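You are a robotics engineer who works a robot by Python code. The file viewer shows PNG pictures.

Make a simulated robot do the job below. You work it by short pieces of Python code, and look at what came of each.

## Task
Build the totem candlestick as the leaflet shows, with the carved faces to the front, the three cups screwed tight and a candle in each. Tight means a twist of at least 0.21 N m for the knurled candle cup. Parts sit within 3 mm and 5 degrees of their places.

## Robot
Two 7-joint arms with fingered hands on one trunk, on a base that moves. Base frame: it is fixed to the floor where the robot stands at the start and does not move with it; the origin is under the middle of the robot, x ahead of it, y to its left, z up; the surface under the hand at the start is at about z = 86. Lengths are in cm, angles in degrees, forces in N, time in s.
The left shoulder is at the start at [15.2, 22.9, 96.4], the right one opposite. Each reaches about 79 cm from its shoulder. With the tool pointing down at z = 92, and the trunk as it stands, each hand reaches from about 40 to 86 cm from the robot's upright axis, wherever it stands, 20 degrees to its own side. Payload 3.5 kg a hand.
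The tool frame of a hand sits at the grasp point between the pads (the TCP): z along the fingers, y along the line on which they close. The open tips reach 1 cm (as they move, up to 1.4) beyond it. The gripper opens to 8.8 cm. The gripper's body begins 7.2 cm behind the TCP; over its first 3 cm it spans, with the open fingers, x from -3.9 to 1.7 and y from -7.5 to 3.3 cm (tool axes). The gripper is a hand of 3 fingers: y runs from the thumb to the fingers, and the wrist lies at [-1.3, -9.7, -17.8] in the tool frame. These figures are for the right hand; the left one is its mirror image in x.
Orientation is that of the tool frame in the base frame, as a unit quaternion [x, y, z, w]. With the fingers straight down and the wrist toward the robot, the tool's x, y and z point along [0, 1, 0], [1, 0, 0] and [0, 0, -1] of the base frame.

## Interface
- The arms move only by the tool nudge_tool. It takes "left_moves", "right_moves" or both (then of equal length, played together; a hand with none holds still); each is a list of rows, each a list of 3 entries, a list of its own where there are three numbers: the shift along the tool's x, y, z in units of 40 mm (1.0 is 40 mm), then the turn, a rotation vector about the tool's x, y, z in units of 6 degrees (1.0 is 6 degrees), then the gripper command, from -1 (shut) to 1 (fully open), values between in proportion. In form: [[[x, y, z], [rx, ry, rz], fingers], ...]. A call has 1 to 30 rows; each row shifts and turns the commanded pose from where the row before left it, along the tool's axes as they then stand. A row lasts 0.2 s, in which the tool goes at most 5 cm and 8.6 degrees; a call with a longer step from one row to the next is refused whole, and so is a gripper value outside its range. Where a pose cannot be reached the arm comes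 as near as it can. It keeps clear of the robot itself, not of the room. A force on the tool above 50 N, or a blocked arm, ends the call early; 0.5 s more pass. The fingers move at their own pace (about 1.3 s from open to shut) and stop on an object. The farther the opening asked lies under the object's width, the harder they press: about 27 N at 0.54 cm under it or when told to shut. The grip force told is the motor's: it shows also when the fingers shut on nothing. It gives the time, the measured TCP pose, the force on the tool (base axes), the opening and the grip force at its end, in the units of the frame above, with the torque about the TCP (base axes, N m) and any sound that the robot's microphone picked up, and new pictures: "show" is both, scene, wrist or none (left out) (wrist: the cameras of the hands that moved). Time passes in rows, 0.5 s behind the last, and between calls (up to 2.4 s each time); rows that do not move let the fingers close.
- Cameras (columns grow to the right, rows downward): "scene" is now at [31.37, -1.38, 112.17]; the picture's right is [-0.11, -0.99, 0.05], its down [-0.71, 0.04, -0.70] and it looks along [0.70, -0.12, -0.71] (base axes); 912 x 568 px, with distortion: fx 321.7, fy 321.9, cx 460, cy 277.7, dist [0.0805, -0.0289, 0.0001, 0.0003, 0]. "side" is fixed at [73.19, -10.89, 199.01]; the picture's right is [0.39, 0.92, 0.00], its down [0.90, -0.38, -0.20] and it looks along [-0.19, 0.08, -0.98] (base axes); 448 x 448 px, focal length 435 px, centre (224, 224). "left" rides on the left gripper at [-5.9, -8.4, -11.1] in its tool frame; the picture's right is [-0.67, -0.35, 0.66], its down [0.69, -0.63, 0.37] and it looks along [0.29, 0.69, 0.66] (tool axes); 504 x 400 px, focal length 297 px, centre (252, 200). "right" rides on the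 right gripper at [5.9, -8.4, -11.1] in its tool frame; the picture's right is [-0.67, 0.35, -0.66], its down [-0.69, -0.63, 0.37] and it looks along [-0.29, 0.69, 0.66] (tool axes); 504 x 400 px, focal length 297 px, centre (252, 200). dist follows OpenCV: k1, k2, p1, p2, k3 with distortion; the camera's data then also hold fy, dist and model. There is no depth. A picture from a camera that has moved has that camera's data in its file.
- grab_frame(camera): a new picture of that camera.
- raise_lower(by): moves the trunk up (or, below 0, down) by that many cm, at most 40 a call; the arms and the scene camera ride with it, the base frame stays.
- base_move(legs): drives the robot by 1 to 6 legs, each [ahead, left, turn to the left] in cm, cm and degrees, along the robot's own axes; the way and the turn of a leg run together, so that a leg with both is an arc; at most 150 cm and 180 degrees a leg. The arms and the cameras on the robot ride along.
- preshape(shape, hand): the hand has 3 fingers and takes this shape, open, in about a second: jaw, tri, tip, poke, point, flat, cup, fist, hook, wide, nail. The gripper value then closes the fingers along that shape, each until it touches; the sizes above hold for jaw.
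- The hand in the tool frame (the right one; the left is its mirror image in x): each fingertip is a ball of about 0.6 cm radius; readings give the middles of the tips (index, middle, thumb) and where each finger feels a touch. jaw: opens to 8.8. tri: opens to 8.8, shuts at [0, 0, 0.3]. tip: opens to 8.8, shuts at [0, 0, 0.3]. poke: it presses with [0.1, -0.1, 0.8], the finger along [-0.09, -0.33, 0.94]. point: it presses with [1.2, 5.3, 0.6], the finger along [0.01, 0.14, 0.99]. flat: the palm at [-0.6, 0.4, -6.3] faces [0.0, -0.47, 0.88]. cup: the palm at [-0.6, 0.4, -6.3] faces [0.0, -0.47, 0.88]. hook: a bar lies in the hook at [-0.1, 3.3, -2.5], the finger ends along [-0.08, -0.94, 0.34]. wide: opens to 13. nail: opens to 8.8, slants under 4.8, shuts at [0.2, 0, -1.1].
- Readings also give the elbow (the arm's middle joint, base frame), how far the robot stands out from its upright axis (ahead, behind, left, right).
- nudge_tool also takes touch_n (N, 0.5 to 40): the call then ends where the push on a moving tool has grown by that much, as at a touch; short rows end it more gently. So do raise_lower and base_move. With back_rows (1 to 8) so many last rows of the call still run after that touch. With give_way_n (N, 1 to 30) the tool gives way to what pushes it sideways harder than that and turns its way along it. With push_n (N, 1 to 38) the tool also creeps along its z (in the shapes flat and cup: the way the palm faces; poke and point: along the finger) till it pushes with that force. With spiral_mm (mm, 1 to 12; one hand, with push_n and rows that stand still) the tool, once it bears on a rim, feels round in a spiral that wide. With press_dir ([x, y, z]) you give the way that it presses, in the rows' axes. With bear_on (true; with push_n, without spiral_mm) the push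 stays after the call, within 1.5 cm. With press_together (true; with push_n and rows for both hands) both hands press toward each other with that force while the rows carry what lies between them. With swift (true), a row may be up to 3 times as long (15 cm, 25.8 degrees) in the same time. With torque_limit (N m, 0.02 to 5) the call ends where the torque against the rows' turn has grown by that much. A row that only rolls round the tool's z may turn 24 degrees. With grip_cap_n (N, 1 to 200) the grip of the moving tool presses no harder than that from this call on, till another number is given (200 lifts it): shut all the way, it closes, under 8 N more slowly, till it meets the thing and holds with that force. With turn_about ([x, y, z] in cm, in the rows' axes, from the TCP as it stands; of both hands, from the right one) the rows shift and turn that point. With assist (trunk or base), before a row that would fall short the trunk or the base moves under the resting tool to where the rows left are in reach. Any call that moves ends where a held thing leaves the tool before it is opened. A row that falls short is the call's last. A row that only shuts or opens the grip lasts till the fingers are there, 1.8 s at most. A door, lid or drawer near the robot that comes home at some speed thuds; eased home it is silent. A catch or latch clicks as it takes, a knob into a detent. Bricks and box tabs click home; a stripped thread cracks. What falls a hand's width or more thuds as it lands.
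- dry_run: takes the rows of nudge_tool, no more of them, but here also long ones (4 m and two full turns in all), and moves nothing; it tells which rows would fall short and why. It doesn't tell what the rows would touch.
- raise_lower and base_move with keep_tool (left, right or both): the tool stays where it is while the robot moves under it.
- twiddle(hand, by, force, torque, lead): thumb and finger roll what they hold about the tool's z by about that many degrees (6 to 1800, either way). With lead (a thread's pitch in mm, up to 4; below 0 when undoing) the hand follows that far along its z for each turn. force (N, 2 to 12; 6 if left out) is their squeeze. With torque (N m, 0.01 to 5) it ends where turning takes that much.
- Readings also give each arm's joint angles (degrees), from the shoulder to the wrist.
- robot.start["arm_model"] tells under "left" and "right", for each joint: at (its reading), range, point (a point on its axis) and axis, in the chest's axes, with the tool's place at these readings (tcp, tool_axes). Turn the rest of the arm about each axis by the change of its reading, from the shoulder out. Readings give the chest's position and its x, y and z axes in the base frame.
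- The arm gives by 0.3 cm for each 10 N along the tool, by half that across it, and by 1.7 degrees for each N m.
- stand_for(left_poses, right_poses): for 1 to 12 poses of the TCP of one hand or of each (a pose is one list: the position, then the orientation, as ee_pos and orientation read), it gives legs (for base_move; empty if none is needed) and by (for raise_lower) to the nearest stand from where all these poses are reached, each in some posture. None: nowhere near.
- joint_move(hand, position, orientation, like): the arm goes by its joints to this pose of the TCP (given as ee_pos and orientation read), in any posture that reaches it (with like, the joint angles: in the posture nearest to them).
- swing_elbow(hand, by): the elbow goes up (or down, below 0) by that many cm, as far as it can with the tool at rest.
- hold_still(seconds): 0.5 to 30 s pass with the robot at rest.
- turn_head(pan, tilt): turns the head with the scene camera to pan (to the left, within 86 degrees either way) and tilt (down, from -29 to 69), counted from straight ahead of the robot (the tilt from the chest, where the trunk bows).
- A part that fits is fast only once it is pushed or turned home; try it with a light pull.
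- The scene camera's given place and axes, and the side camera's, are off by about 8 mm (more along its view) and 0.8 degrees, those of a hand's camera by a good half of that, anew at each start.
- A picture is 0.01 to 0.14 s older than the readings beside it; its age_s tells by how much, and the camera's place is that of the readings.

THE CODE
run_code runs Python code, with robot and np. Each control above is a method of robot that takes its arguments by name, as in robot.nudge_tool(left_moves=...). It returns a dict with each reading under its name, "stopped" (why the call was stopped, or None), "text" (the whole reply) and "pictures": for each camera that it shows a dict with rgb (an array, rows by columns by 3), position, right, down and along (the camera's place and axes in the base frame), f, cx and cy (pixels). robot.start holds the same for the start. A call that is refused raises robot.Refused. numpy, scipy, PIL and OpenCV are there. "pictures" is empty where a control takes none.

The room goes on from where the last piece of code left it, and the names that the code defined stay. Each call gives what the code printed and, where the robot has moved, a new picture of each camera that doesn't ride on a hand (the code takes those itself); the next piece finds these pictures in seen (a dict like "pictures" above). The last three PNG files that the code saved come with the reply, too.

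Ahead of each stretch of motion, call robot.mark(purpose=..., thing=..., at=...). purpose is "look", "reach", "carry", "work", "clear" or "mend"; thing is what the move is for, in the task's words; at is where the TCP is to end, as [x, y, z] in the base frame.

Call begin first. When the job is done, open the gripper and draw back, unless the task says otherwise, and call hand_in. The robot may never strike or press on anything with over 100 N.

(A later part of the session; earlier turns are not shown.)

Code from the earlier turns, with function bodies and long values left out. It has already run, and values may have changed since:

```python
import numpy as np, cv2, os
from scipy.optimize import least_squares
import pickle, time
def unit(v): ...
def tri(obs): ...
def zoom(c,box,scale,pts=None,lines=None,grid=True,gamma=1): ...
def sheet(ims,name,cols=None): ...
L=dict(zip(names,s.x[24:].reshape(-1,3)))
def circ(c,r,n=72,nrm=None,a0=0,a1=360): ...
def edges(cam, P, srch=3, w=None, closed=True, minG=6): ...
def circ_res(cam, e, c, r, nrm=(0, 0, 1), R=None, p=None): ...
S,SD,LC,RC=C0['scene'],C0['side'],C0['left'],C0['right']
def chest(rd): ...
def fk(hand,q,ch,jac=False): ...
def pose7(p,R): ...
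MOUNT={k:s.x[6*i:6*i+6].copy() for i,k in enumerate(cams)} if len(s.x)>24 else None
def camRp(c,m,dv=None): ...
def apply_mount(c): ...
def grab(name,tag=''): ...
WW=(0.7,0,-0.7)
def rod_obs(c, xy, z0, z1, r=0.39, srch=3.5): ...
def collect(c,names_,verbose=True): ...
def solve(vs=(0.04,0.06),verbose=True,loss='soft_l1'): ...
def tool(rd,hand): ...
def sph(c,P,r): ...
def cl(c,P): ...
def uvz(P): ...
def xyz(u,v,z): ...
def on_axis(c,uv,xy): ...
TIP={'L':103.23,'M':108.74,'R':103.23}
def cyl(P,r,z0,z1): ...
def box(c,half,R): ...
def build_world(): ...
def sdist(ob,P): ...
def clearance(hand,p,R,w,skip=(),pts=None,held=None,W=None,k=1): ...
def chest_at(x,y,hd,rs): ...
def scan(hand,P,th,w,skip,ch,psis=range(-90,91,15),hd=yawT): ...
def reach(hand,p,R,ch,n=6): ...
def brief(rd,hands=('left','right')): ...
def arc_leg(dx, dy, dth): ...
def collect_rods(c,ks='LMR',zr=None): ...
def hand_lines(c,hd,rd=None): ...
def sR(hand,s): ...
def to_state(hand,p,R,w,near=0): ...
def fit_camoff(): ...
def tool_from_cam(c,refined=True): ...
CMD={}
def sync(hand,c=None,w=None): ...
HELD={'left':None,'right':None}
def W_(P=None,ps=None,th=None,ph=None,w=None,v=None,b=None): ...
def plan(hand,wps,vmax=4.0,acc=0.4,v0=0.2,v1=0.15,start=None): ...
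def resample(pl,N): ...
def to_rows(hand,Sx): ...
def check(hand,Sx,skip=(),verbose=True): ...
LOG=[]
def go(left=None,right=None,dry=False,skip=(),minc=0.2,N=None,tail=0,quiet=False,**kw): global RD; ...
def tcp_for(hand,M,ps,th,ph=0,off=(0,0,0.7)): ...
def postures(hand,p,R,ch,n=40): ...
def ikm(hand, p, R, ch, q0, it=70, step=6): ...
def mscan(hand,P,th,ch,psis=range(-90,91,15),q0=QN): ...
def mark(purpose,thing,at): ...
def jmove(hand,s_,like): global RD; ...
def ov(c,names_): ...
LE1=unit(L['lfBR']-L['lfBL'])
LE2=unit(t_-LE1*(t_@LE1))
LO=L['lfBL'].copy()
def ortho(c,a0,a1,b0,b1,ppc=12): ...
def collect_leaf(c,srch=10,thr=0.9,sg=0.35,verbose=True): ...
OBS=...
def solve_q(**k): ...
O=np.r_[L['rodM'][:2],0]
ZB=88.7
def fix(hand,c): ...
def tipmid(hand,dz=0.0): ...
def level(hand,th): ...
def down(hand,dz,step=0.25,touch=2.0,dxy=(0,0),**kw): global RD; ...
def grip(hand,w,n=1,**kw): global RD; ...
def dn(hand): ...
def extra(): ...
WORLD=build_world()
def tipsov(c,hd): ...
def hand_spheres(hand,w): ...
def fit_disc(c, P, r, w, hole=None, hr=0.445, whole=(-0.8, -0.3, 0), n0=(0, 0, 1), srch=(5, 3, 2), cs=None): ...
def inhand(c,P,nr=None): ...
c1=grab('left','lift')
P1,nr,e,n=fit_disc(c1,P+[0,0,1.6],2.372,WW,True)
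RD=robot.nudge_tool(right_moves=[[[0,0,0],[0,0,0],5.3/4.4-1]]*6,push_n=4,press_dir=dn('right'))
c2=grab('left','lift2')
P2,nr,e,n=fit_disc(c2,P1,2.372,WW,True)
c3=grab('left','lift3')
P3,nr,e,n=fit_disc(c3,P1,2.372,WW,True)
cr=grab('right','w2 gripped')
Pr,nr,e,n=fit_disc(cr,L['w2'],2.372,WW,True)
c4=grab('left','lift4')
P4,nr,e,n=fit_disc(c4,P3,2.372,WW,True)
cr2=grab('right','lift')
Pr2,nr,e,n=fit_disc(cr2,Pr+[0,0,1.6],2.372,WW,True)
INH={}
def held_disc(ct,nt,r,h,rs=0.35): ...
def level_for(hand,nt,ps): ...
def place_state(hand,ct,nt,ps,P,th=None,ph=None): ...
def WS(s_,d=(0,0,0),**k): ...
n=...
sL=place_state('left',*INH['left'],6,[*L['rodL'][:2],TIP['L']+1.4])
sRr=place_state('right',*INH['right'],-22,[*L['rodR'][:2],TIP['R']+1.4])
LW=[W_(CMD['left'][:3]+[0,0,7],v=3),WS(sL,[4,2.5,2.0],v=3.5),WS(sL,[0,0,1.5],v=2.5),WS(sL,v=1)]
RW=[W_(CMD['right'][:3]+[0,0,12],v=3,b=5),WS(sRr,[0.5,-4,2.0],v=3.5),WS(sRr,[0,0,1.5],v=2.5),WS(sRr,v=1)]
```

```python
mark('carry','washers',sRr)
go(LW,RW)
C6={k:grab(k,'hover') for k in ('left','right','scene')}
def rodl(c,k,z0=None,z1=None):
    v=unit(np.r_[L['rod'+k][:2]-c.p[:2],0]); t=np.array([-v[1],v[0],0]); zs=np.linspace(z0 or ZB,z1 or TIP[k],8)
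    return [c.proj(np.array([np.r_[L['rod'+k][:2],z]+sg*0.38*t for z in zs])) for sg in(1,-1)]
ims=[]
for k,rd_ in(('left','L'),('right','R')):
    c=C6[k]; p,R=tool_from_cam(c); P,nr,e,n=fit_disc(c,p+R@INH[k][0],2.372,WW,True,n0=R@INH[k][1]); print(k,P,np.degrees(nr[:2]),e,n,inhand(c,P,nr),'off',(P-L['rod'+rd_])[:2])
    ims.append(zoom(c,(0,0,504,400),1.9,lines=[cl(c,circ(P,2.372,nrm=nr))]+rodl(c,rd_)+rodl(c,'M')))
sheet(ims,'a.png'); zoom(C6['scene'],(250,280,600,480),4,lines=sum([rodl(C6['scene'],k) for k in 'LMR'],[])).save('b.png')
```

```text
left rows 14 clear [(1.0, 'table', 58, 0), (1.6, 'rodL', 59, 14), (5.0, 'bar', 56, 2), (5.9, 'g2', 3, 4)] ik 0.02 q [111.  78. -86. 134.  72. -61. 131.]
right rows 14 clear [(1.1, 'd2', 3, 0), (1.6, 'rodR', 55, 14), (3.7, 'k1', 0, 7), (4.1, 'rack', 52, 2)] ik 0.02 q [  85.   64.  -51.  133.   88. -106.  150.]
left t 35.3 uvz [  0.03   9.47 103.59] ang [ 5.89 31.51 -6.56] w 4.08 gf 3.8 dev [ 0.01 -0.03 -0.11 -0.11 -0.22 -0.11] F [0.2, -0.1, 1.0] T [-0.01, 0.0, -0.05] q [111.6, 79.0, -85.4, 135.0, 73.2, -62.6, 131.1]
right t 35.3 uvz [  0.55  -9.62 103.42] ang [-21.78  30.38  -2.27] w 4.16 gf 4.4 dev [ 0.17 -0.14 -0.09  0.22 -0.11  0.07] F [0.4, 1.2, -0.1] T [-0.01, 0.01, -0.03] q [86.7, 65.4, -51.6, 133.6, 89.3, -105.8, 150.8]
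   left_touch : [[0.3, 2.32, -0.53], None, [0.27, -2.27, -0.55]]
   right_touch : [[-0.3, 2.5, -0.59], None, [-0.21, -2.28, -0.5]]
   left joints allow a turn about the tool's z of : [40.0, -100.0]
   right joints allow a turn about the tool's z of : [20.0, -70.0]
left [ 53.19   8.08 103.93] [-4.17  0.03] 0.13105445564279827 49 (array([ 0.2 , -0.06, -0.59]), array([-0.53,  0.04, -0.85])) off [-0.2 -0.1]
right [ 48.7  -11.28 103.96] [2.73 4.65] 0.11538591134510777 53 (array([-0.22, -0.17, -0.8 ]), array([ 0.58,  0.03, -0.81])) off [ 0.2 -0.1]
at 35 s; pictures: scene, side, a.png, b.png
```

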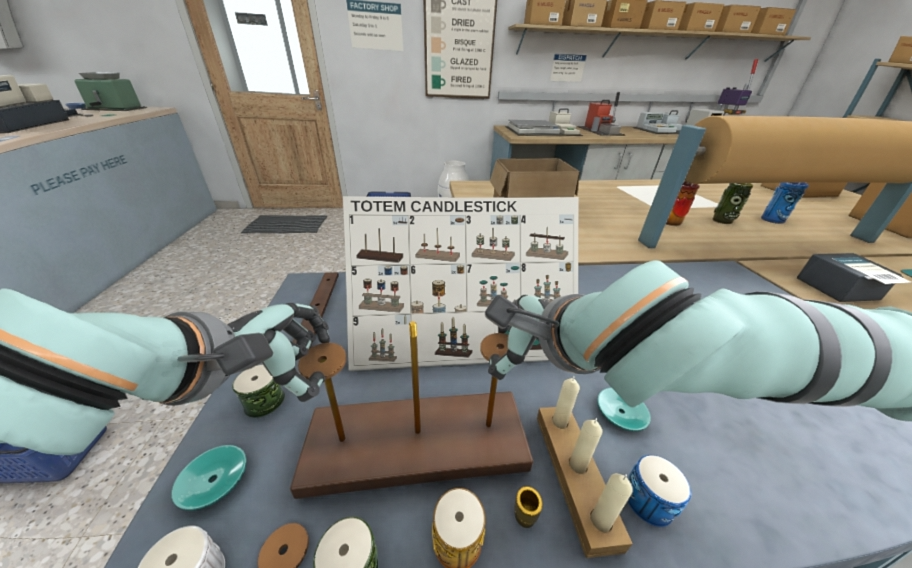

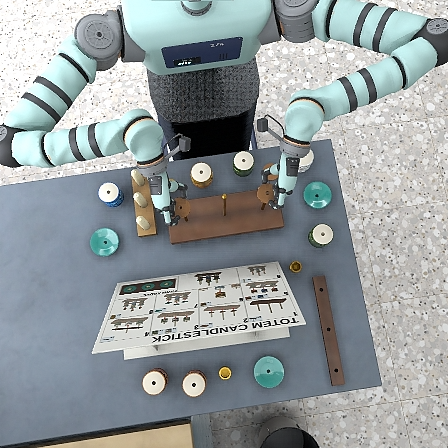

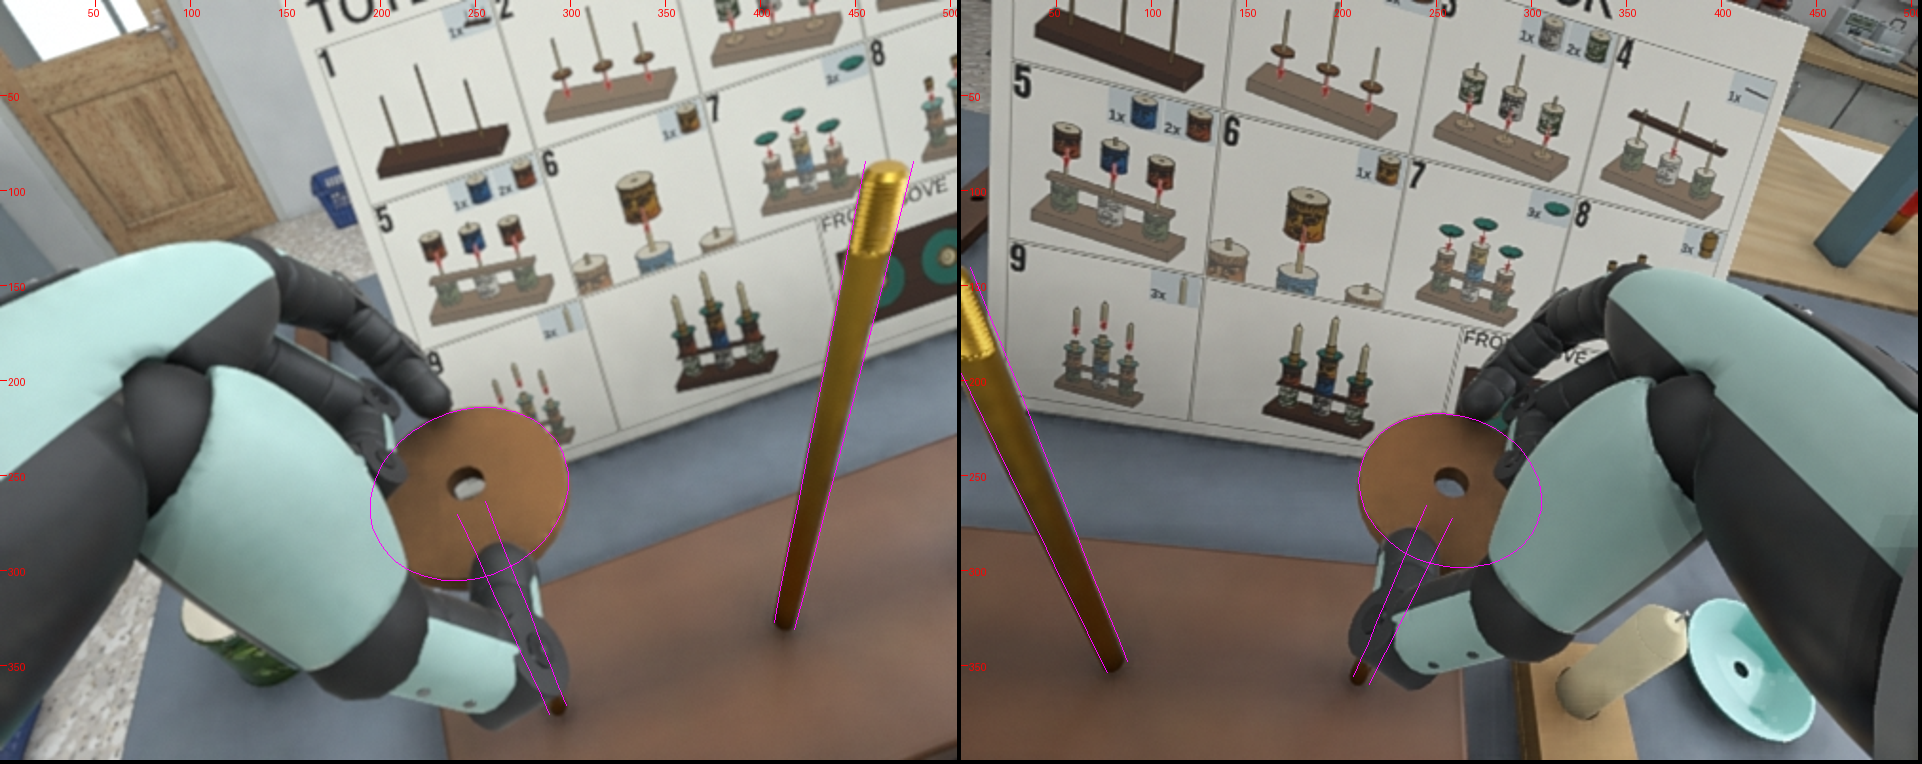

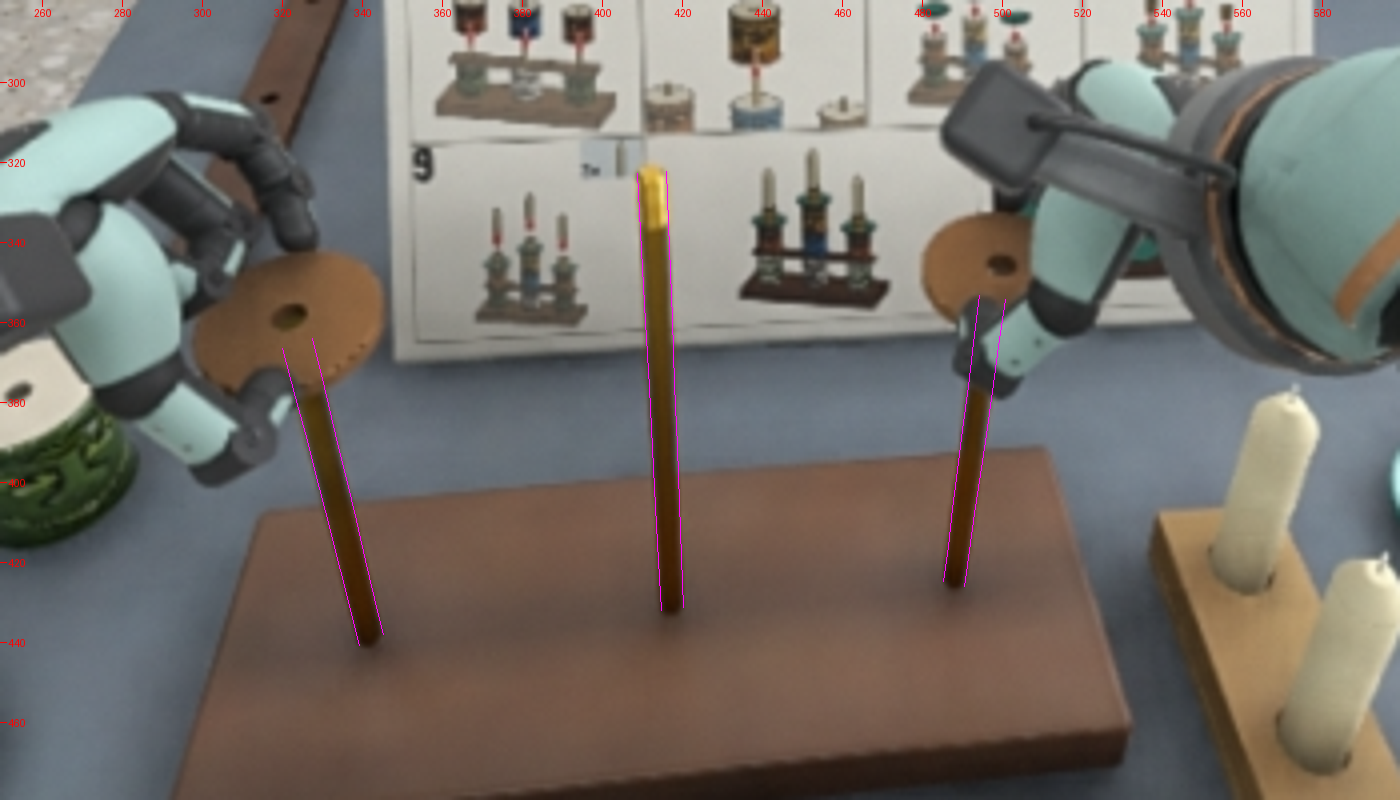

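```python
for c in C6.values(): OBS+=collect_leaf(c)
collect_rods(C6['scene'],'LMR',{'L':(90,98.5),'R':(90,98.5)}); collect_rods(C6['left'],'M',{'M':(91,105)}); collect_rods(C6['right'],'M',{'M':(91,105)})
collect(C6['scene'],['g1','ye','bl','w1','d1','wh']); collect(C6['right'],['d2'])
t=time.time(); solve_q(vs=(0.08,0.09)); print(time.time()-t)
def update_refs():
    global O,LE1,LE2,LO
    O=np.r_[L['rodM'][:2],0]
    for k,uv in(('M',(414.7,43)),('L',(254,137)),('R',(590,181))): TIP[k]=on_axis(S,uv,L['rod'+k])[2]
update_refs(); print(TIP)
PW={}
for k,rd_ in(('left','L'),('right','R')):
    c=C6[k]; p,R=tool_from_cam(c)
    for cs in([c],[c,C6['scene']]):
        P,nr,e,n=fit_disc(c,p+R@INH[k][0],2.372,WW,True,n0=R@INH[k][1],cs=cs); print(k,P,np.degrees(nr[:2]),round(e,2),n,inhand(c,P,nr),'off',(P-0.4*nr-L['rod'+rd_])[:2])
    PW[k]=(P,nr)
```

```text
left hover leaf pts 20
right hover leaf pts 30
scene hover leaf pts 33
scene hover rods [('L', np.float64(0.374), np.float64(0.007), [0.02, -0.02], np.True_), ('M', np.float64(0.373), np.float64(0.014), [0.03, -0.02], np.True_), ('R', np.float64(0.367), np.float64(0.011), [0.03, 0.01], np.True_)]
left hover rods [('M', np.float64(0.371), np.float64(0.003), [0.03, -0.11], np.True_)]
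right hover rods [('M', np.float64(0.376), np.float64(0.005), [0.06, -0.02], np.True_)]
scene hover [('g1', [-0.4, -0.2], np.float64(2.56)), ('ye', [-0.2, -0.3], np.float64(2.58)), ('bl', [-0.3, -0.2], np.float64(2.58)), ('w1', [-0.4, -0.2], np.float64(0.45)), ('d1', [-0.2, -0.2], np.float64(3.71)), ('wh', [-0.5, -0.1], np.float64(0.45))]
right hover [('d2', [-2.5, -1.7], np.float64(3.7))]
rms 0.29371883895085954 1256 324
scene [-0.14 -0.59  0.98 -0.15  0.29 -0.69] [0.11 0.11 0.13 0.07 0.09 0.07]
side [ 0.01  0.06 -0.85 -0.73 -0.03 -0.08] [0.34 0.36 0.19 0.18 0.16 0.1 ]
left [ 0.05  0.05  1.23 -0.71  0.37 -0.14] [0.1  0.1  0.12 0.08 0.08 0.09]
right [ 0.09  0.05 -0.23 -0.15  0.14 -0.02] [0.1  0.1  0.12 0.09 0.09 0.08]
left F2 [ 0.09  0.05  0.03 -0.   -0.05  0.03]
right F2 [ 0.02  0.03  0.02 -0.02 -0.02  0.09]
scene w23 [ 0.02 -0.01 -0.02 -0.    0.02 -0.01]
right w23 [ 0.05  0.1  -0.   -0.   -0.01  0.01]
left w23 [-0.02 -0.02 -0.04  0.01  0.02 -0.02]
left hover [-0.04  0.03  0.05 -0.03  0.02  0.01]
right hover [-0.06 -0.02  0.07  0.01 -0.01 -0.06]
scene hover [ 0.01 -0.01 -0.01 -0.    0.02 -0.01]
bar0 [78.48 13.81 87.1 ] [0.13 0.1  0.12]
bar1 [88.15 11.3  87.1 ] [0.14 0.1  0.12]
bar2 [97.83  8.78 87.1 ] [0.15 0.11 0.12]
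bl [ 34.59 -27.04  91.57] [0.12 0.1  0.12]
c1 [ 38.24 -11.38  89.78] [0.15 0.17 0.28]
c2 [70.63  9.75 89.78] [0.34 0.18 0.28]
d1 [55.42 23.45 87.49] [0.13 0.1  0.12]
d2 [ 45.36 -33.2   87.48] [0.12 0.1  0.12]
d3 [91.62 -6.76 87.48] [0.15 0.12 0.12]
g1 [40.26  8.37 91.57] [0.12 0.09 0.12]
g2 [65.85 19.1  91.57] [0.13 0.1  0.12]
lfBL [67.41  6.57 86.66] [0.18 0.12 0.16]
lfBR [ 56.67 -33.87  86.66] [0.16 0.14 0.16]
lfTR [ 71.23 -37.89 112.5 ] [0.21 0.14 0.14]
r1 [ 82.68 -33.    91.57] [0.15 0.12 0.12]
r2 [ 86.73 -24.43  91.57] [0.15 0.12 0.12]
rodL [53.51  8.14 89.5 ] [0.12 0.09 1.  ]
rodM [51.06 -1.56 89.5 ] [0.11 0.08 1.  ]
rodR [ 48.62 -11.25  89.5 ] [0.11 0.09 1.  ]
w1 [44.54 14.9  86.68] [0.12 0.1  0.12]
w2old [ 53.47 -24.55  86.68] [0.12 0.09 0.12]
w3 [79.71 19.82 86.68] [0.14 0.1  0.12]
wh [45.14 23.21 91.56] [0.13 0.1  0.12]
ye [38.88 -3.02 91.57] [0.11 0.09 0.12]

6.776749134063721
{'L': np.float64(102.88224568634327), 'M': np.float64(108.42367569431558), 'R': np.float64(102.90135801461597)}
left [ 53.19   8.14 104.15] [-4.1  0.2] 0.18 48 (array([ 0.14, -0.01, -0.74]), array([-0.53,  0.04, -0.85])) off [-0.29  0.  ]
left [ 53.32   8.12 104.05] [-3.62  0.88] 0.21 120 (array([ 0.2 ,  0.11, -0.65]), array([-0.52,  0.05, -0.85])) off [-0.17 -0.02]
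right [ 48.63 -11.48 104.11] [2.72 4.74] 0.13 53 (array([-0.3 , -0.07, -0.95]), array([ 0.58,  0.03, -0.81])) off [-0.01 -0.26]
right [ 48.67 -11.5  104.07] [3.29 4.64] 0.13 107 (array([-0.32, -0.02, -0.9 ]), array([ 0.59,  0.04, -0.81])) off [ 0.03 -0.28]
at 35 s; pictures: none, as the robot has not moved
```

```python
def hole_px(c,P,nr,hr=0.445,w=(-.8,-.3,0),srch=(3,2,1.5)):
    P=np.array(P,float); nr=unit(nr); e1=unit(np.cross(nr,[0,1,0])); e2=np.cross(nr,e1); r=hr
    for sr in srch:
        E=edges(c,circ(P,r,40,nr),sr,w,minG=2)
        s=least_squares(lambda x:circ_res(c,E,P+x[0]*e1+x[1]*e2,x[2],nr),[0,0,r],loss='cauchy',f_scale=0.2); P=P+s.x[0]*e1+s.x[1]*e2; r=s.x[2]
    return c.proj(P),r,np.median(np.abs(s.fun)),len(E)
ims=[]
for k,rd_ in(('left','L'),('right','R')):
    P,nr=PW[k]; hs=[(c,hole_px(c,P,nr)) for c in(C6[k],C6['scene'])]; print([h_[1][1:] for h_ in hs])
    Q=tri([(c,h_[0]) for c,h_ in hs]); print(k,Q,[c.proj(Q)-h_[0] for c,h_ in hs],'off',(Q-0.4*nr-L['rod'+rd_])[:2],np.degrees(np.arccos(unit(Q-hs[0][0].p)@unit(Q-hs[1][0].p))))
    for c,h_ in hs:
        u=c.proj(P); m=62 if c.name!='scene' else 28
        ims.append(zoom(c,(u[0]-m,u[1]-m,u[0]+m,u[1]+m),300/m,lines=[cl(c,circ(P,2.372,nrm=nr)),cl(c,circ(P,0.445,nrm=nr))],gamma=0.6))
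sheet(ims,'a.png',2)
```

```text
[(np.float64(0.45514609659968863), np.float64(0.10684274728637183), 32), (np.float64(0.4454223483908468), np.float64(0.1094071007766188), 40)]
left [ 53.3    8.13 104.09] [array([-0.02, -0.31]), array([-0.04,  0.13])] off [-0.19 -0.02] 13.149013577551527
[(np.float64(0.46296010390431475), np.float64(0.12833172564901293), 30), (np.float64(0.43443874648647257), np.float64(0.11274691024780448), 40)]
right [ 48.66 -11.49 104.08] [array([-0.16, -0.02]), array([ 0.07, -0.01])] off [ 0.01 -0.27] 9.011142900794333
at 35 s; pictures: a.png
```

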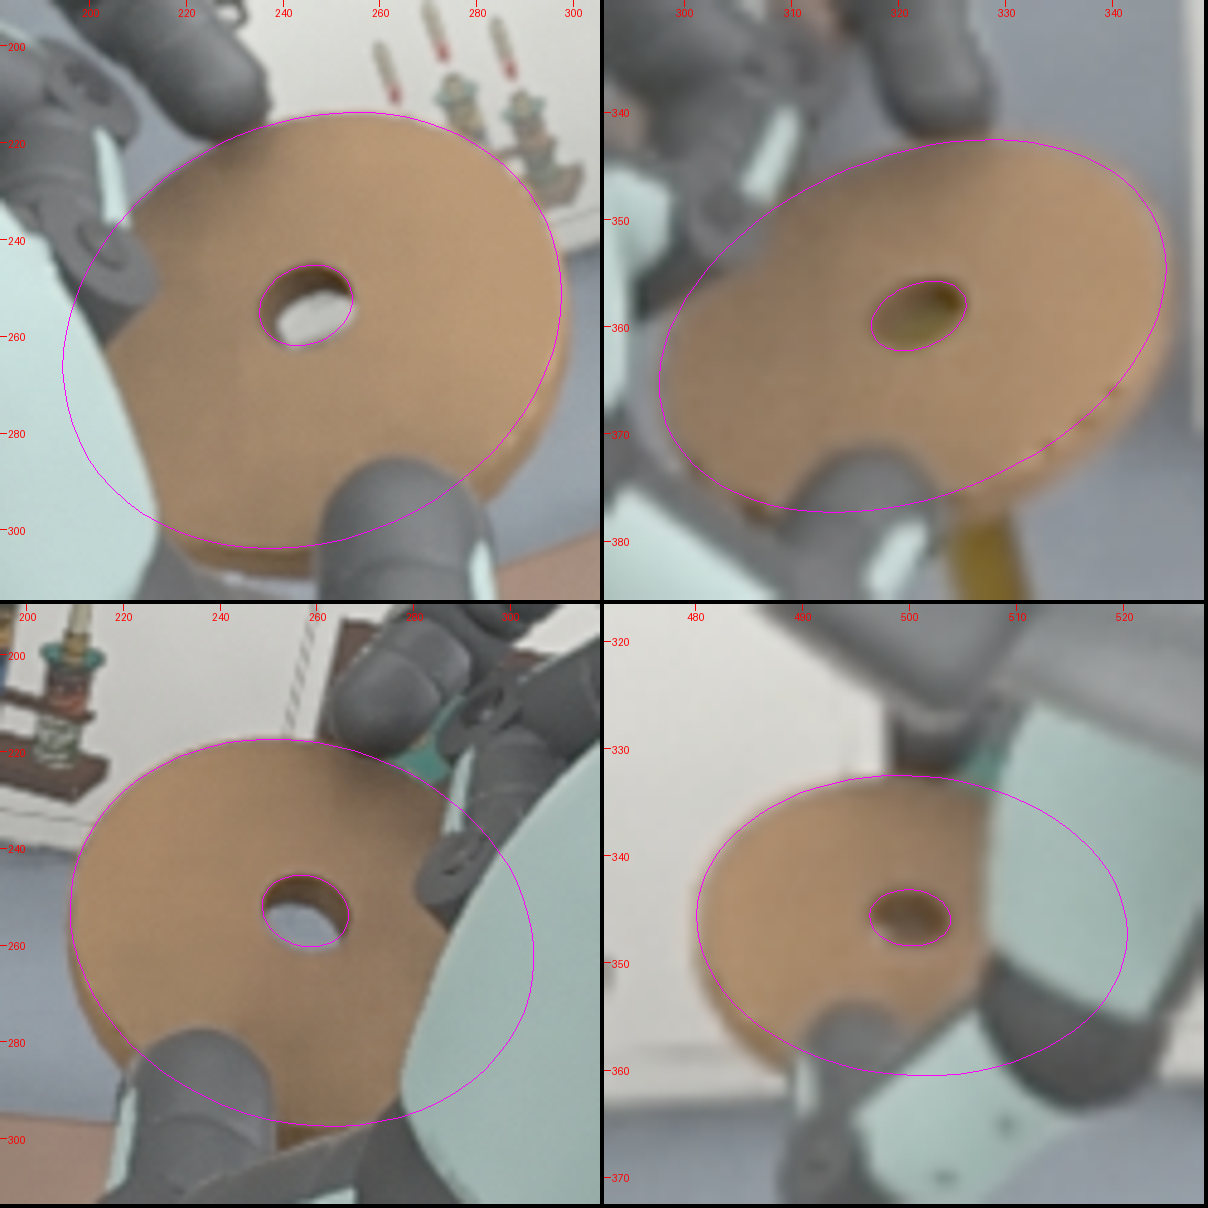

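```python
def down2(d,steps,touch=2.0,**kw):
    # d: hand -> (dx,dy,dz); steps: fractions of dz; the sideways part is done in the first two rows
    global RD
    fr=np.r_[0,np.cumsum(steps)]/np.sum(steps); rows={}; S_={}
    for h_,v in d.items():
        ex=np.array(v[3:6]) if len(v)>3 else np.zeros(3)
        S_[h_]=np.array([CMD[h_]+np.r_[v[0]*min(1,i/2),v[1]*min(1,i/2),v[2]*f_,ex*min(1,i/2),0] for i,f_ in enumerate(fr)]); rows[h_+'_moves']=to_rows(h_,S_[h_])
    if touch: kw['touch_n']=touch
    RD=robot.nudge_tool(**rows,**kw); LOG.append(RD['text']); print('t',RD['clock'],'stop:',RD['stopped'])
    for h_ in d:
        m=to_state(h_,*tool(RD,h_),0,CMD[h_][3]); CMD[h_]=S_[h_][-1].copy()
        if RD['stopped']: CMD[h_][2]=m[2]
        print(h_,'z',m[2],'dev',(m-CMD[h_])[:6],'F',RD[h_+'_wrist_force'],'T',RD[h_+'_wrist_torque'],'w',RD[h_+'_gripper_width'],'gf',RD[h_+'_gripper_force'])
    extra(); return RD
for k in('left','right'): fix(k,C6[k]); INH[k]=inhand(C6[k],*PW[k])
down2({'left':(0.19,0.02,-2.0),'right':(-0.02,0.27,-2.0)},[0.05,0.1,0.15,0.2,0.2,0.2,0.25,0.25,0.3,0.3],touch=2.0)
C7={k:grab(k,'entered') for k in ('left','right')}
sheet([zoom(C7[k],(170,170,340,380),4,gamma=0.7) for k in C7],'a.png')
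```

```text
left fix [-0.11 -0.09 -0.1  -0.07 -0.18  0.03]
right fix [ 0.18 -0.12 -0.06  0.32 -0.17 -0.04]
t 37.2 stop: stopped in row 7 (right hand): the force on the tool changed by as much as was asked; the commanded pose now lies on the row's line, as far along as the tool got
left z 102.86 dev [-0.01 -0.08  0.   -0.04 -0.04 -0.13] F [0.7, -0.2, 0.5] T [0.04, -0.01, -0.02] w 4.08 gf 3.8
right z 102.83 dev [-0.   -0.    0.   -0.05  0.01  0.25] F [0.2, 0.0, -0.3] T [0.03, 0.01, 0.02] w 4.16 gf 4.0
   left_touch : [[0.34, 2.42, -0.52], None, [0.29, -2.37, -0.46]]
   right_touch : [[-0.36, 2.52, -0.64], None, [-0.18, -2.28, -0.49]]
at 37 s; pictures: scene, side, a.png
```

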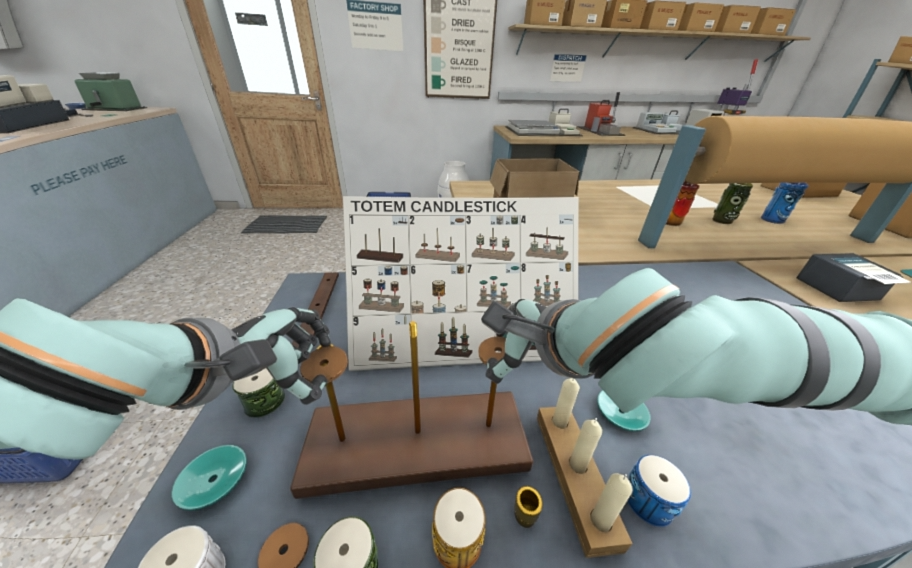

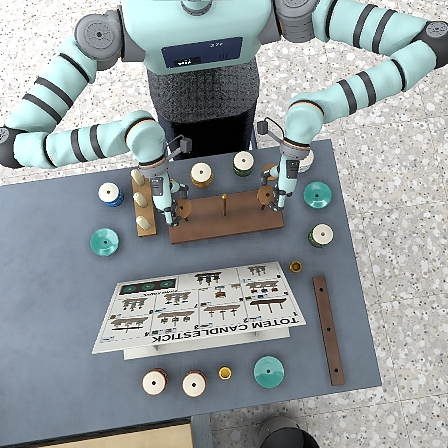

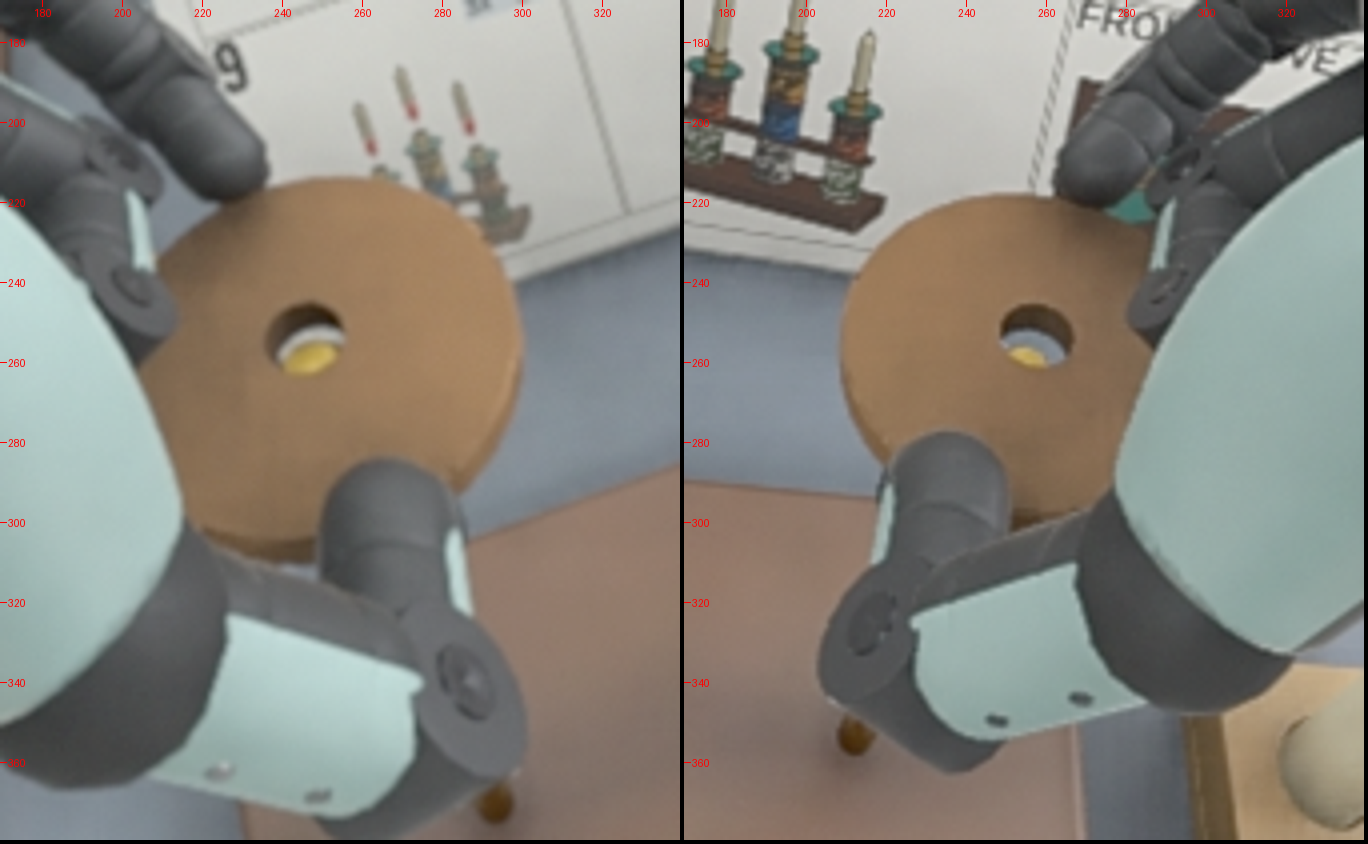

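```python
def localize(c,obs,vs=(0.1,0.1),verbose=True):
    m=MOUNT[c.name]
    def f(dv):
        R,p=camRp(c,m,dv); r=[dv[:3]/vs[0],dv[3:]/vs[1]]
        for _,kind,n,d,sg in obs:
            if kind=='pt': r.append((c.proj(L[n],R,p)-d)/sg)
            else:
                dd=c.norm(d)@R.T; v=L[n][:2]-p[:2]; r.append((dd[:,0]*v[1]-dd[:,1]*v[0])/np.linalg.norm(v)*c.K[0,0]/sg)
        return np.concatenate(r)
    s=least_squares(f,getattr(c,'dv',np.zeros(6)),loss='soft_l1',f_scale=1.5); c.dv=s.x; apply_mount(c)
    if verbose: print(c.name,c.tag,'dv',s.x,'n',len(obs),'rms',round(np.sqrt(np.mean(s.fun**2)),2))
def loc(c,pts=(),rods='',zr=None,verbose=True,vs=(0.1,0.1)):
    import io,contextlib
    for it in range(2):
        n0=len(OBS)
        with contextlib.redirect_stdout(io.StringIO()):
            collect(c,pts); collect_rods(c,rods,zr)
        o=OBS[n0:]+collect_leaf(c,verbose=False); del OBS[n0:]
        localize(c,o,vs,verbose and it==1)
    c.obs=o; return c
C7['scene']=grab('scene','entered')
loc(C7['left'],(),'M',{'M':(91,105)}); loc(C7['right'],('d2',),'M',{'M':(91,105)}); loc(C7['scene'],['g1','ye','bl','w1','d1','wh'],'LMR',{'L':(90,98),'R':(90,98)})
ims=[]
for k,rd_ in(('left','L'),('right','R')):
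    c=C7[k]; p,R=tool_from_cam(c)
    P,nr,e,n=fit_disc(c,p+R@INH[k][0],2.372,WW,True,n0=R@INH[k][1],cs=[c,C7['scene']]); print(k,P,np.degrees(nr[:2]),round(e,2),n,inhand(c,P,nr),'off',(P-0.55*nr-L['rod'+rd_])[:2]); PW[k]=(P,nr)
    u=c.proj(P); T=np.r_[L['rod'+rd_][:2],TIP[rd_]]
    ims.append(zoom(c,(u[0]-18,u[1]-16,u[0]+18,u[1]+20),20,lines=[cl(c,circ(P,0.445,nrm=nr)),cl(c,circ(P-0.55*nr,0.445,nrm=nr)),cl(c,circ(T,0.27))],gamma=0.6))
sheet(ims,'a.png')
```

```text
left entered dv [-0.04 -0.02 -0.03  0.08  0.03 -0.04] n 22 rms 0.25
right entered dv [ 0.03 -0.04 -0.08 -0.04 -0.02 -0.01] n 32 rms 0.21
scene entered dv [-0.01 -0.01 -0.01 -0.    0.02 -0.01] n 44 rms 0.25
left [ 53.54   8.09 103.26] [-3.03  1.26] 0.2 105 (array([ 0.18,  0.11, -0.63]), array([-0.51,  0.06, -0.86])) off [ 0.06 -0.06]
right [ 48.73 -11.28 103.52] [5.22 6.12] 0.14 104 (array([-0.29, -0.07, -0.95]), array([ 0.62,  0.05, -0.78])) off [ 0.06 -0.08]
at 37 s; pictures: a.png
```

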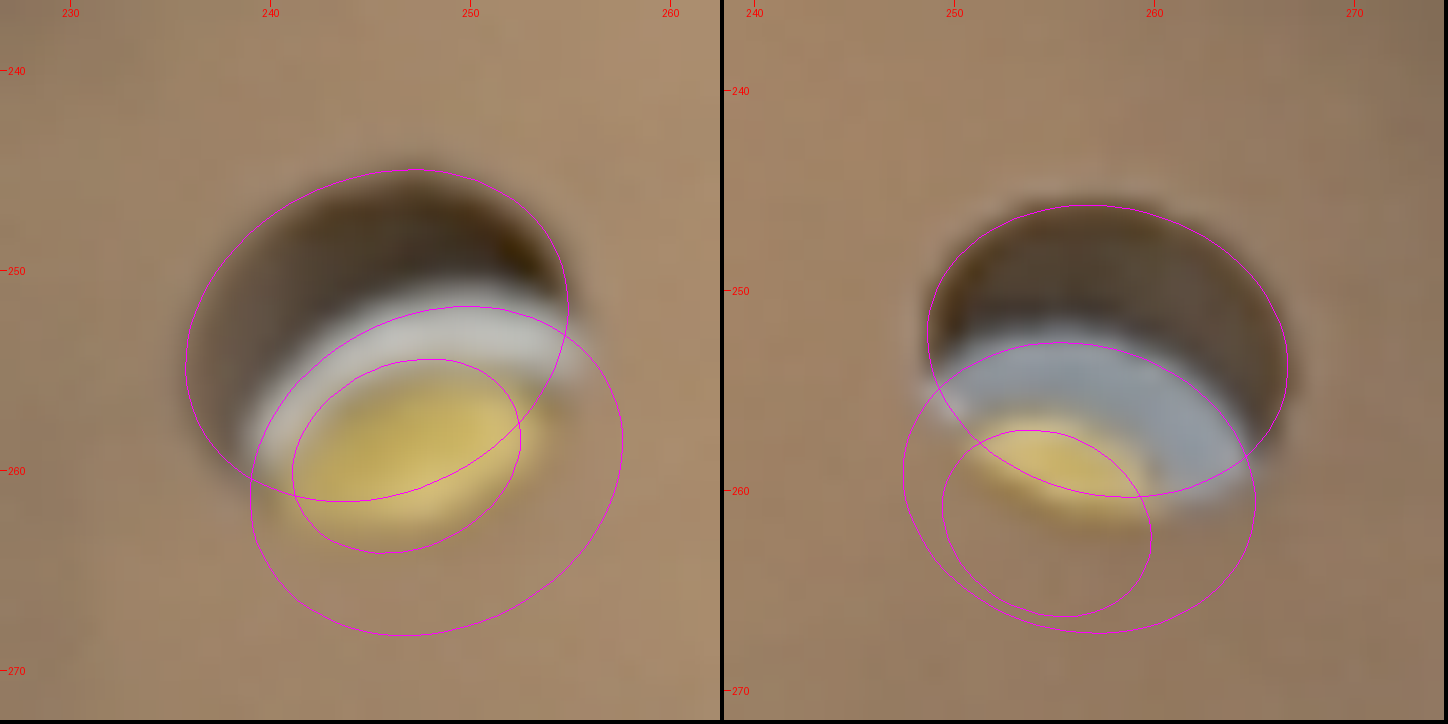

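```python
d={}
for k,rd_ in(('left','L'),('right','R')):
    fix(k,C7[k]); INH[k]=inhand(C7[k],*PW[k]); ct,nt=INH[k]; a=level_for(k,nt,CMD[k][3])
    th=CMD[k][4]+(a[0]-CMD[k][4])*0.7; ph=CMD[k][5]+(a[1]-CMD[k][5])*0.7
    s_=place_state(k,ct-0.4*nt,nt,CMD[k][3],[*L['rod'+rd_][:2],PW[k][0][2]-0.4],th,ph); d[k]=(s_-CMD[k])[:6]; d[k][2]-=1.6; print(k,a,d[k])
down2(d,[0.01,0.02,0.1,0.15,0.2,0.25,0.3,0.3,0.3],touch=2.5)
C7={k:grab(k,'entered') for k in ('left','right')}
sheet([zoom(C7[k],(170,170,340,380),4,gamma=0.7) for k in C7],'a.png')
```

```text
left fix [ 0.04 -0.02 -0.06 -0.01  0.06  0.01]
left [30.79 -3.24] [-0.06  0.06 -1.6   0.   -0.57  2.23]
right fix [ 0.11 -0.07  0.01  0.02  0.01  0.08]
right [38.38 -2.91] [-0.06  0.09 -1.52  0.    5.64 -0.44]
t 39.5 stop: None
left z 101.2 dev [ 0.02 -0.08 -0.   -0.01  0.   -0.04] F [0.0, 0.2, -0.5] T [0.0, 0.02, -0.03] w 4.06 gf 4.3
right z 101.51 dev [-0.14  0.11  0.19 -0.37  0.08  0.3 ] F [0.6, 0.0, -0.7] T [-0.02, -0.03, 0.01] w 4.11 gf 4.1
   left_touch : [[0.32, 2.41, -0.53], None, [0.13, -2.32, -0.42]]
   right_touch : [[-0.27, 2.47, -0.54], None, [-0.24, -2.19, -0.48]]
at 40 s; pictures: scene, side, a.png
```

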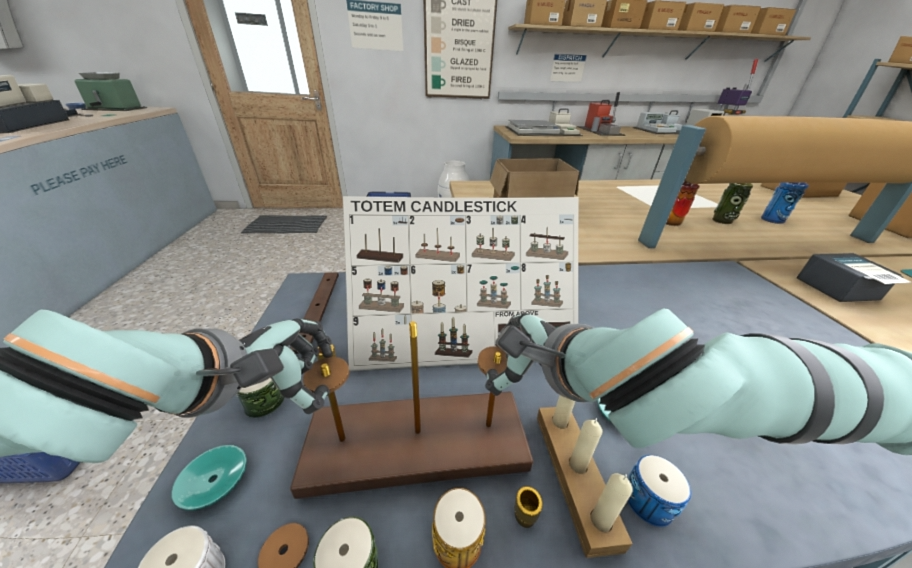

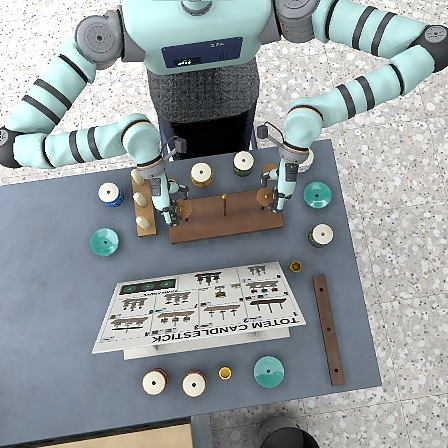

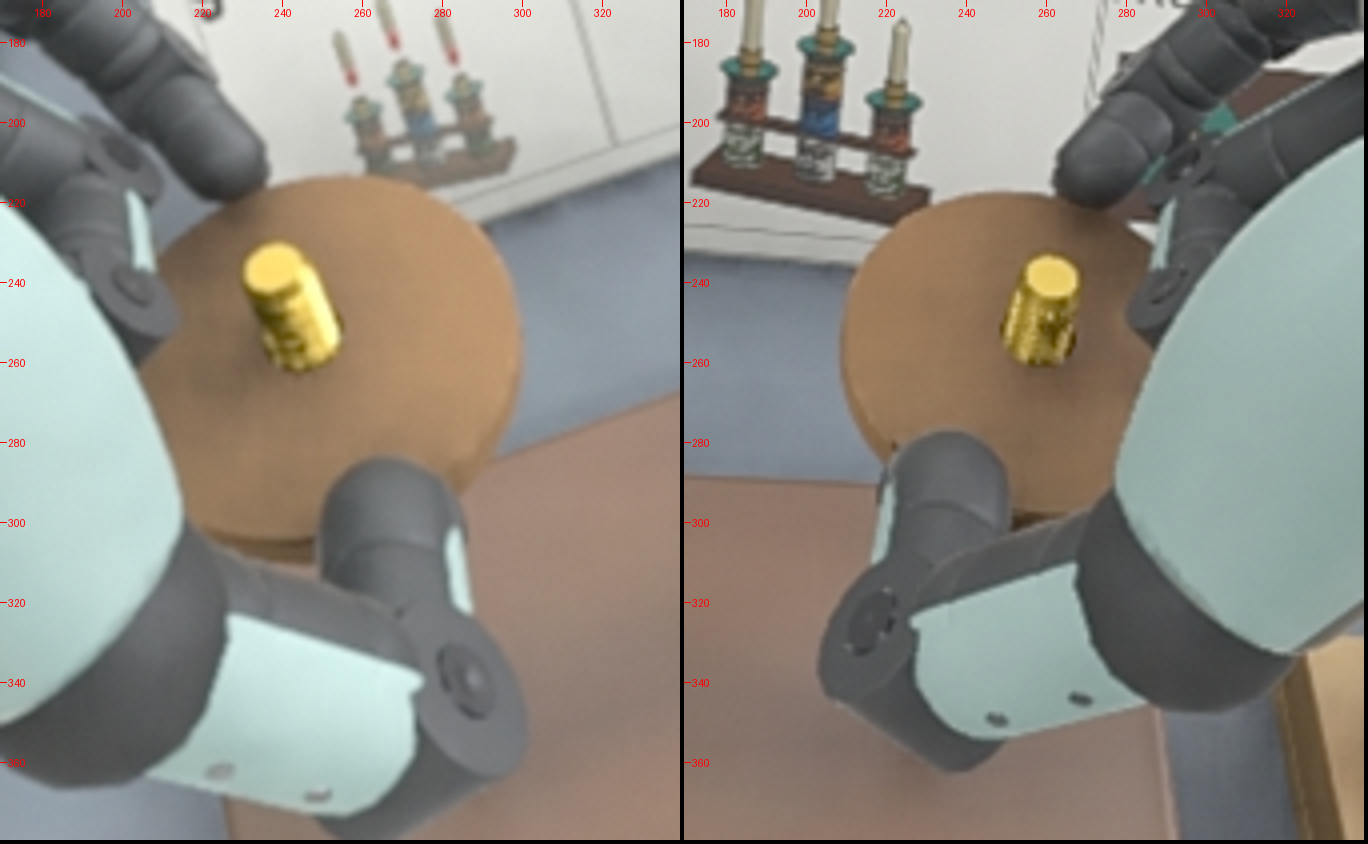

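```python
ZT=86.12; ZB=88.72; WORLD=build_world(); WORLD.pop('w2'); WORLD.pop('w3')
print(uvz(RD['right_elbow']),uvz(RD['left_elbow']))
Sx=go([W_(CMD['left'][:3]-[0,0,12.4])],[W_(CMD['right'][:3]-[0,0,12.65])],dry=True,skip=('base',))
HELD['left']=HELD['right']=None
Sx=go([W_(CMD['left'][:3]-[0,0,12.4])],[W_(CMD['right'][:3]-[0,0,12.65])],dry=True,skip=('base',))
```

```text
[-17.52 -44.05 109.95] [-21.34  45.56 120.42]
left rows 5 clear [(0.9, 'rodL', 23, 0)] ik 0.0 q [ 89.  69. -90. 132.  43. -61. 142.]
right rows 5 clear [(-0.8, 'k3', 38, 5), (0.8, 'rodR', 22, 1)] ik 0.01 q [ 61.  60. -59. 133.  49. -90. 148.]
every row is in reach
left fingertips at the last pose, as now bent (base frame): [[56.1, 7.8, 90.0], [53.4, 10.8, 92.3], [50.8, 8.6, 89.6]]
right fingertips at the last pose, as now bent (base frame): [[50.8, -12.6, 89.7], [46.7, -13.0, 91.9], [46.5, -9.5, 89.6]]
left rows 5 clear [(-0.3, 'rodL', 10, 0)] ik 0.0 q [ 89.  69. -90. 132.  43. -61. 142.]
right rows 5 clear [(-0.8, 'k3', 38, 5), (-0.2, 'rodR', 0, 0)] ik 0.01 q [ 61.  60. -59. 133.  49. -90. 148.]
every row is in reach
left fingertips at the last pose, as now bent (base frame): [[56.1, 7.8, 90.0], [53.4, 10.8, 92.3], [50.8, 8.6, 89.6]]
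right fingertips at the last pose, as now bent (base frame): [[50.8, -12.6, 89.7], [46.7, -13.0, 91.9], [46.5, -9.5, 89.6]]
at 40 s; pictures: scene, side
```

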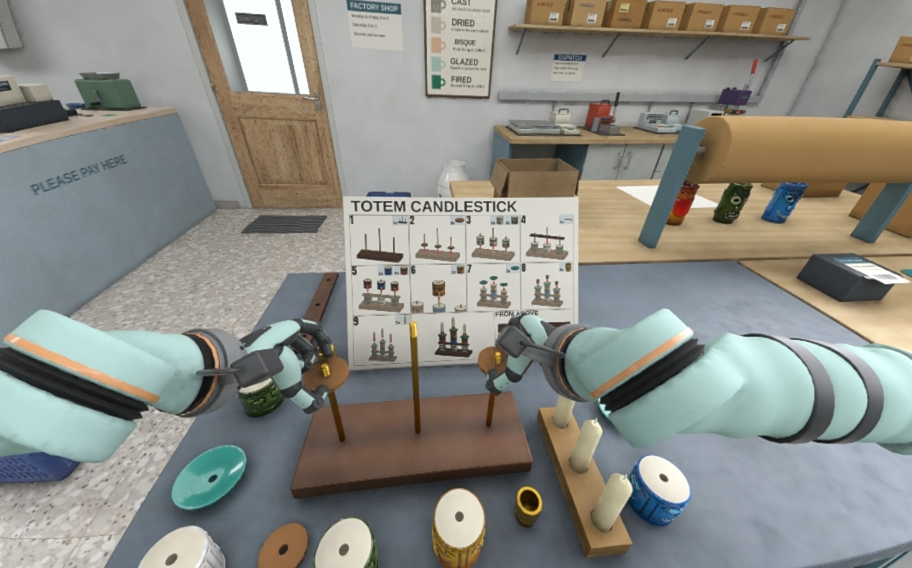

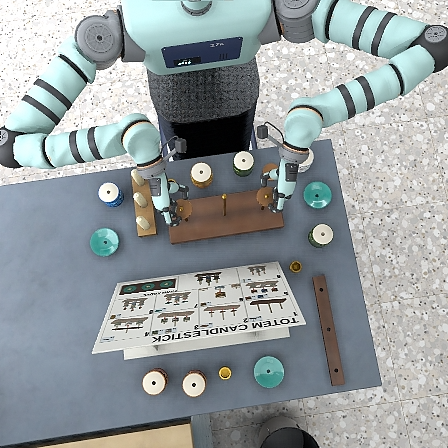

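```python
cs=grab('scene','armfit'); cd=grab('side','armfit')
def arm_frame(hand,q,ch):
    p,R,pts,J=fk(hand,q,ch,True); return p,R,pts,J[3:].T/20
def arm_spheres(hand,pts,axs):
    Wc=pts[5]; sg=1 if hand=='right' else -1
    f=unit(pts[4]-Wc); a6=axs[5]*np.sign(axs[5]@f); o=[]
    for t,r in((3.0,4.4),(5.5,4.7),(8.0,4.5)): o.append([*(Wc+a6*t),r])
    for t in np.linspace(0,1,5): o.append([*((Wc+a6*5+f*7)*(1-t)+(pts[4]+f*2)*t),4.2])
    for t in np.linspace(0.3,1,3): o.append([*((pts[4]+f*2)*(1-t)+pts[3]*t),4.8])
    for t in np.linspace(0.2,1,5): o.append([*(pts[3]*(1-t)+pts[1]*t),5.2])
    return np.array(o)
def arm_lines(c,hd):
    p,R,pts,axs=arm_frame(hd,RD[hd+'_joint angles'],chest(RD)); dp=tool(RD,hd)[0]-p; o=[]
    for a in np.r_[arm_spheres(hd,pts+dp,axs)[:11],[[*(pts[5]+dp),4.3]]]:
        q=(a[:3]-c.p)@c.R
        if q[2]>a[3]+4 and np.hypot(q[0],q[1])<1.5*q[2]: u=sph(c,a[:3],a[3]); o.append(np.r_[u,u[:1]])
    return o
sheet([zoom(cs,(0,200,912,568),1.8,lines=arm_lines(cs,'left')+arm_lines(cs,'right')),zoom(cd,(0,0,448,240),3.6,lines=arm_lines(cd,'left')+arm_lines(cd,'right'))],'a.png',1)
```

```text
at 40 s; pictures: a.png
```

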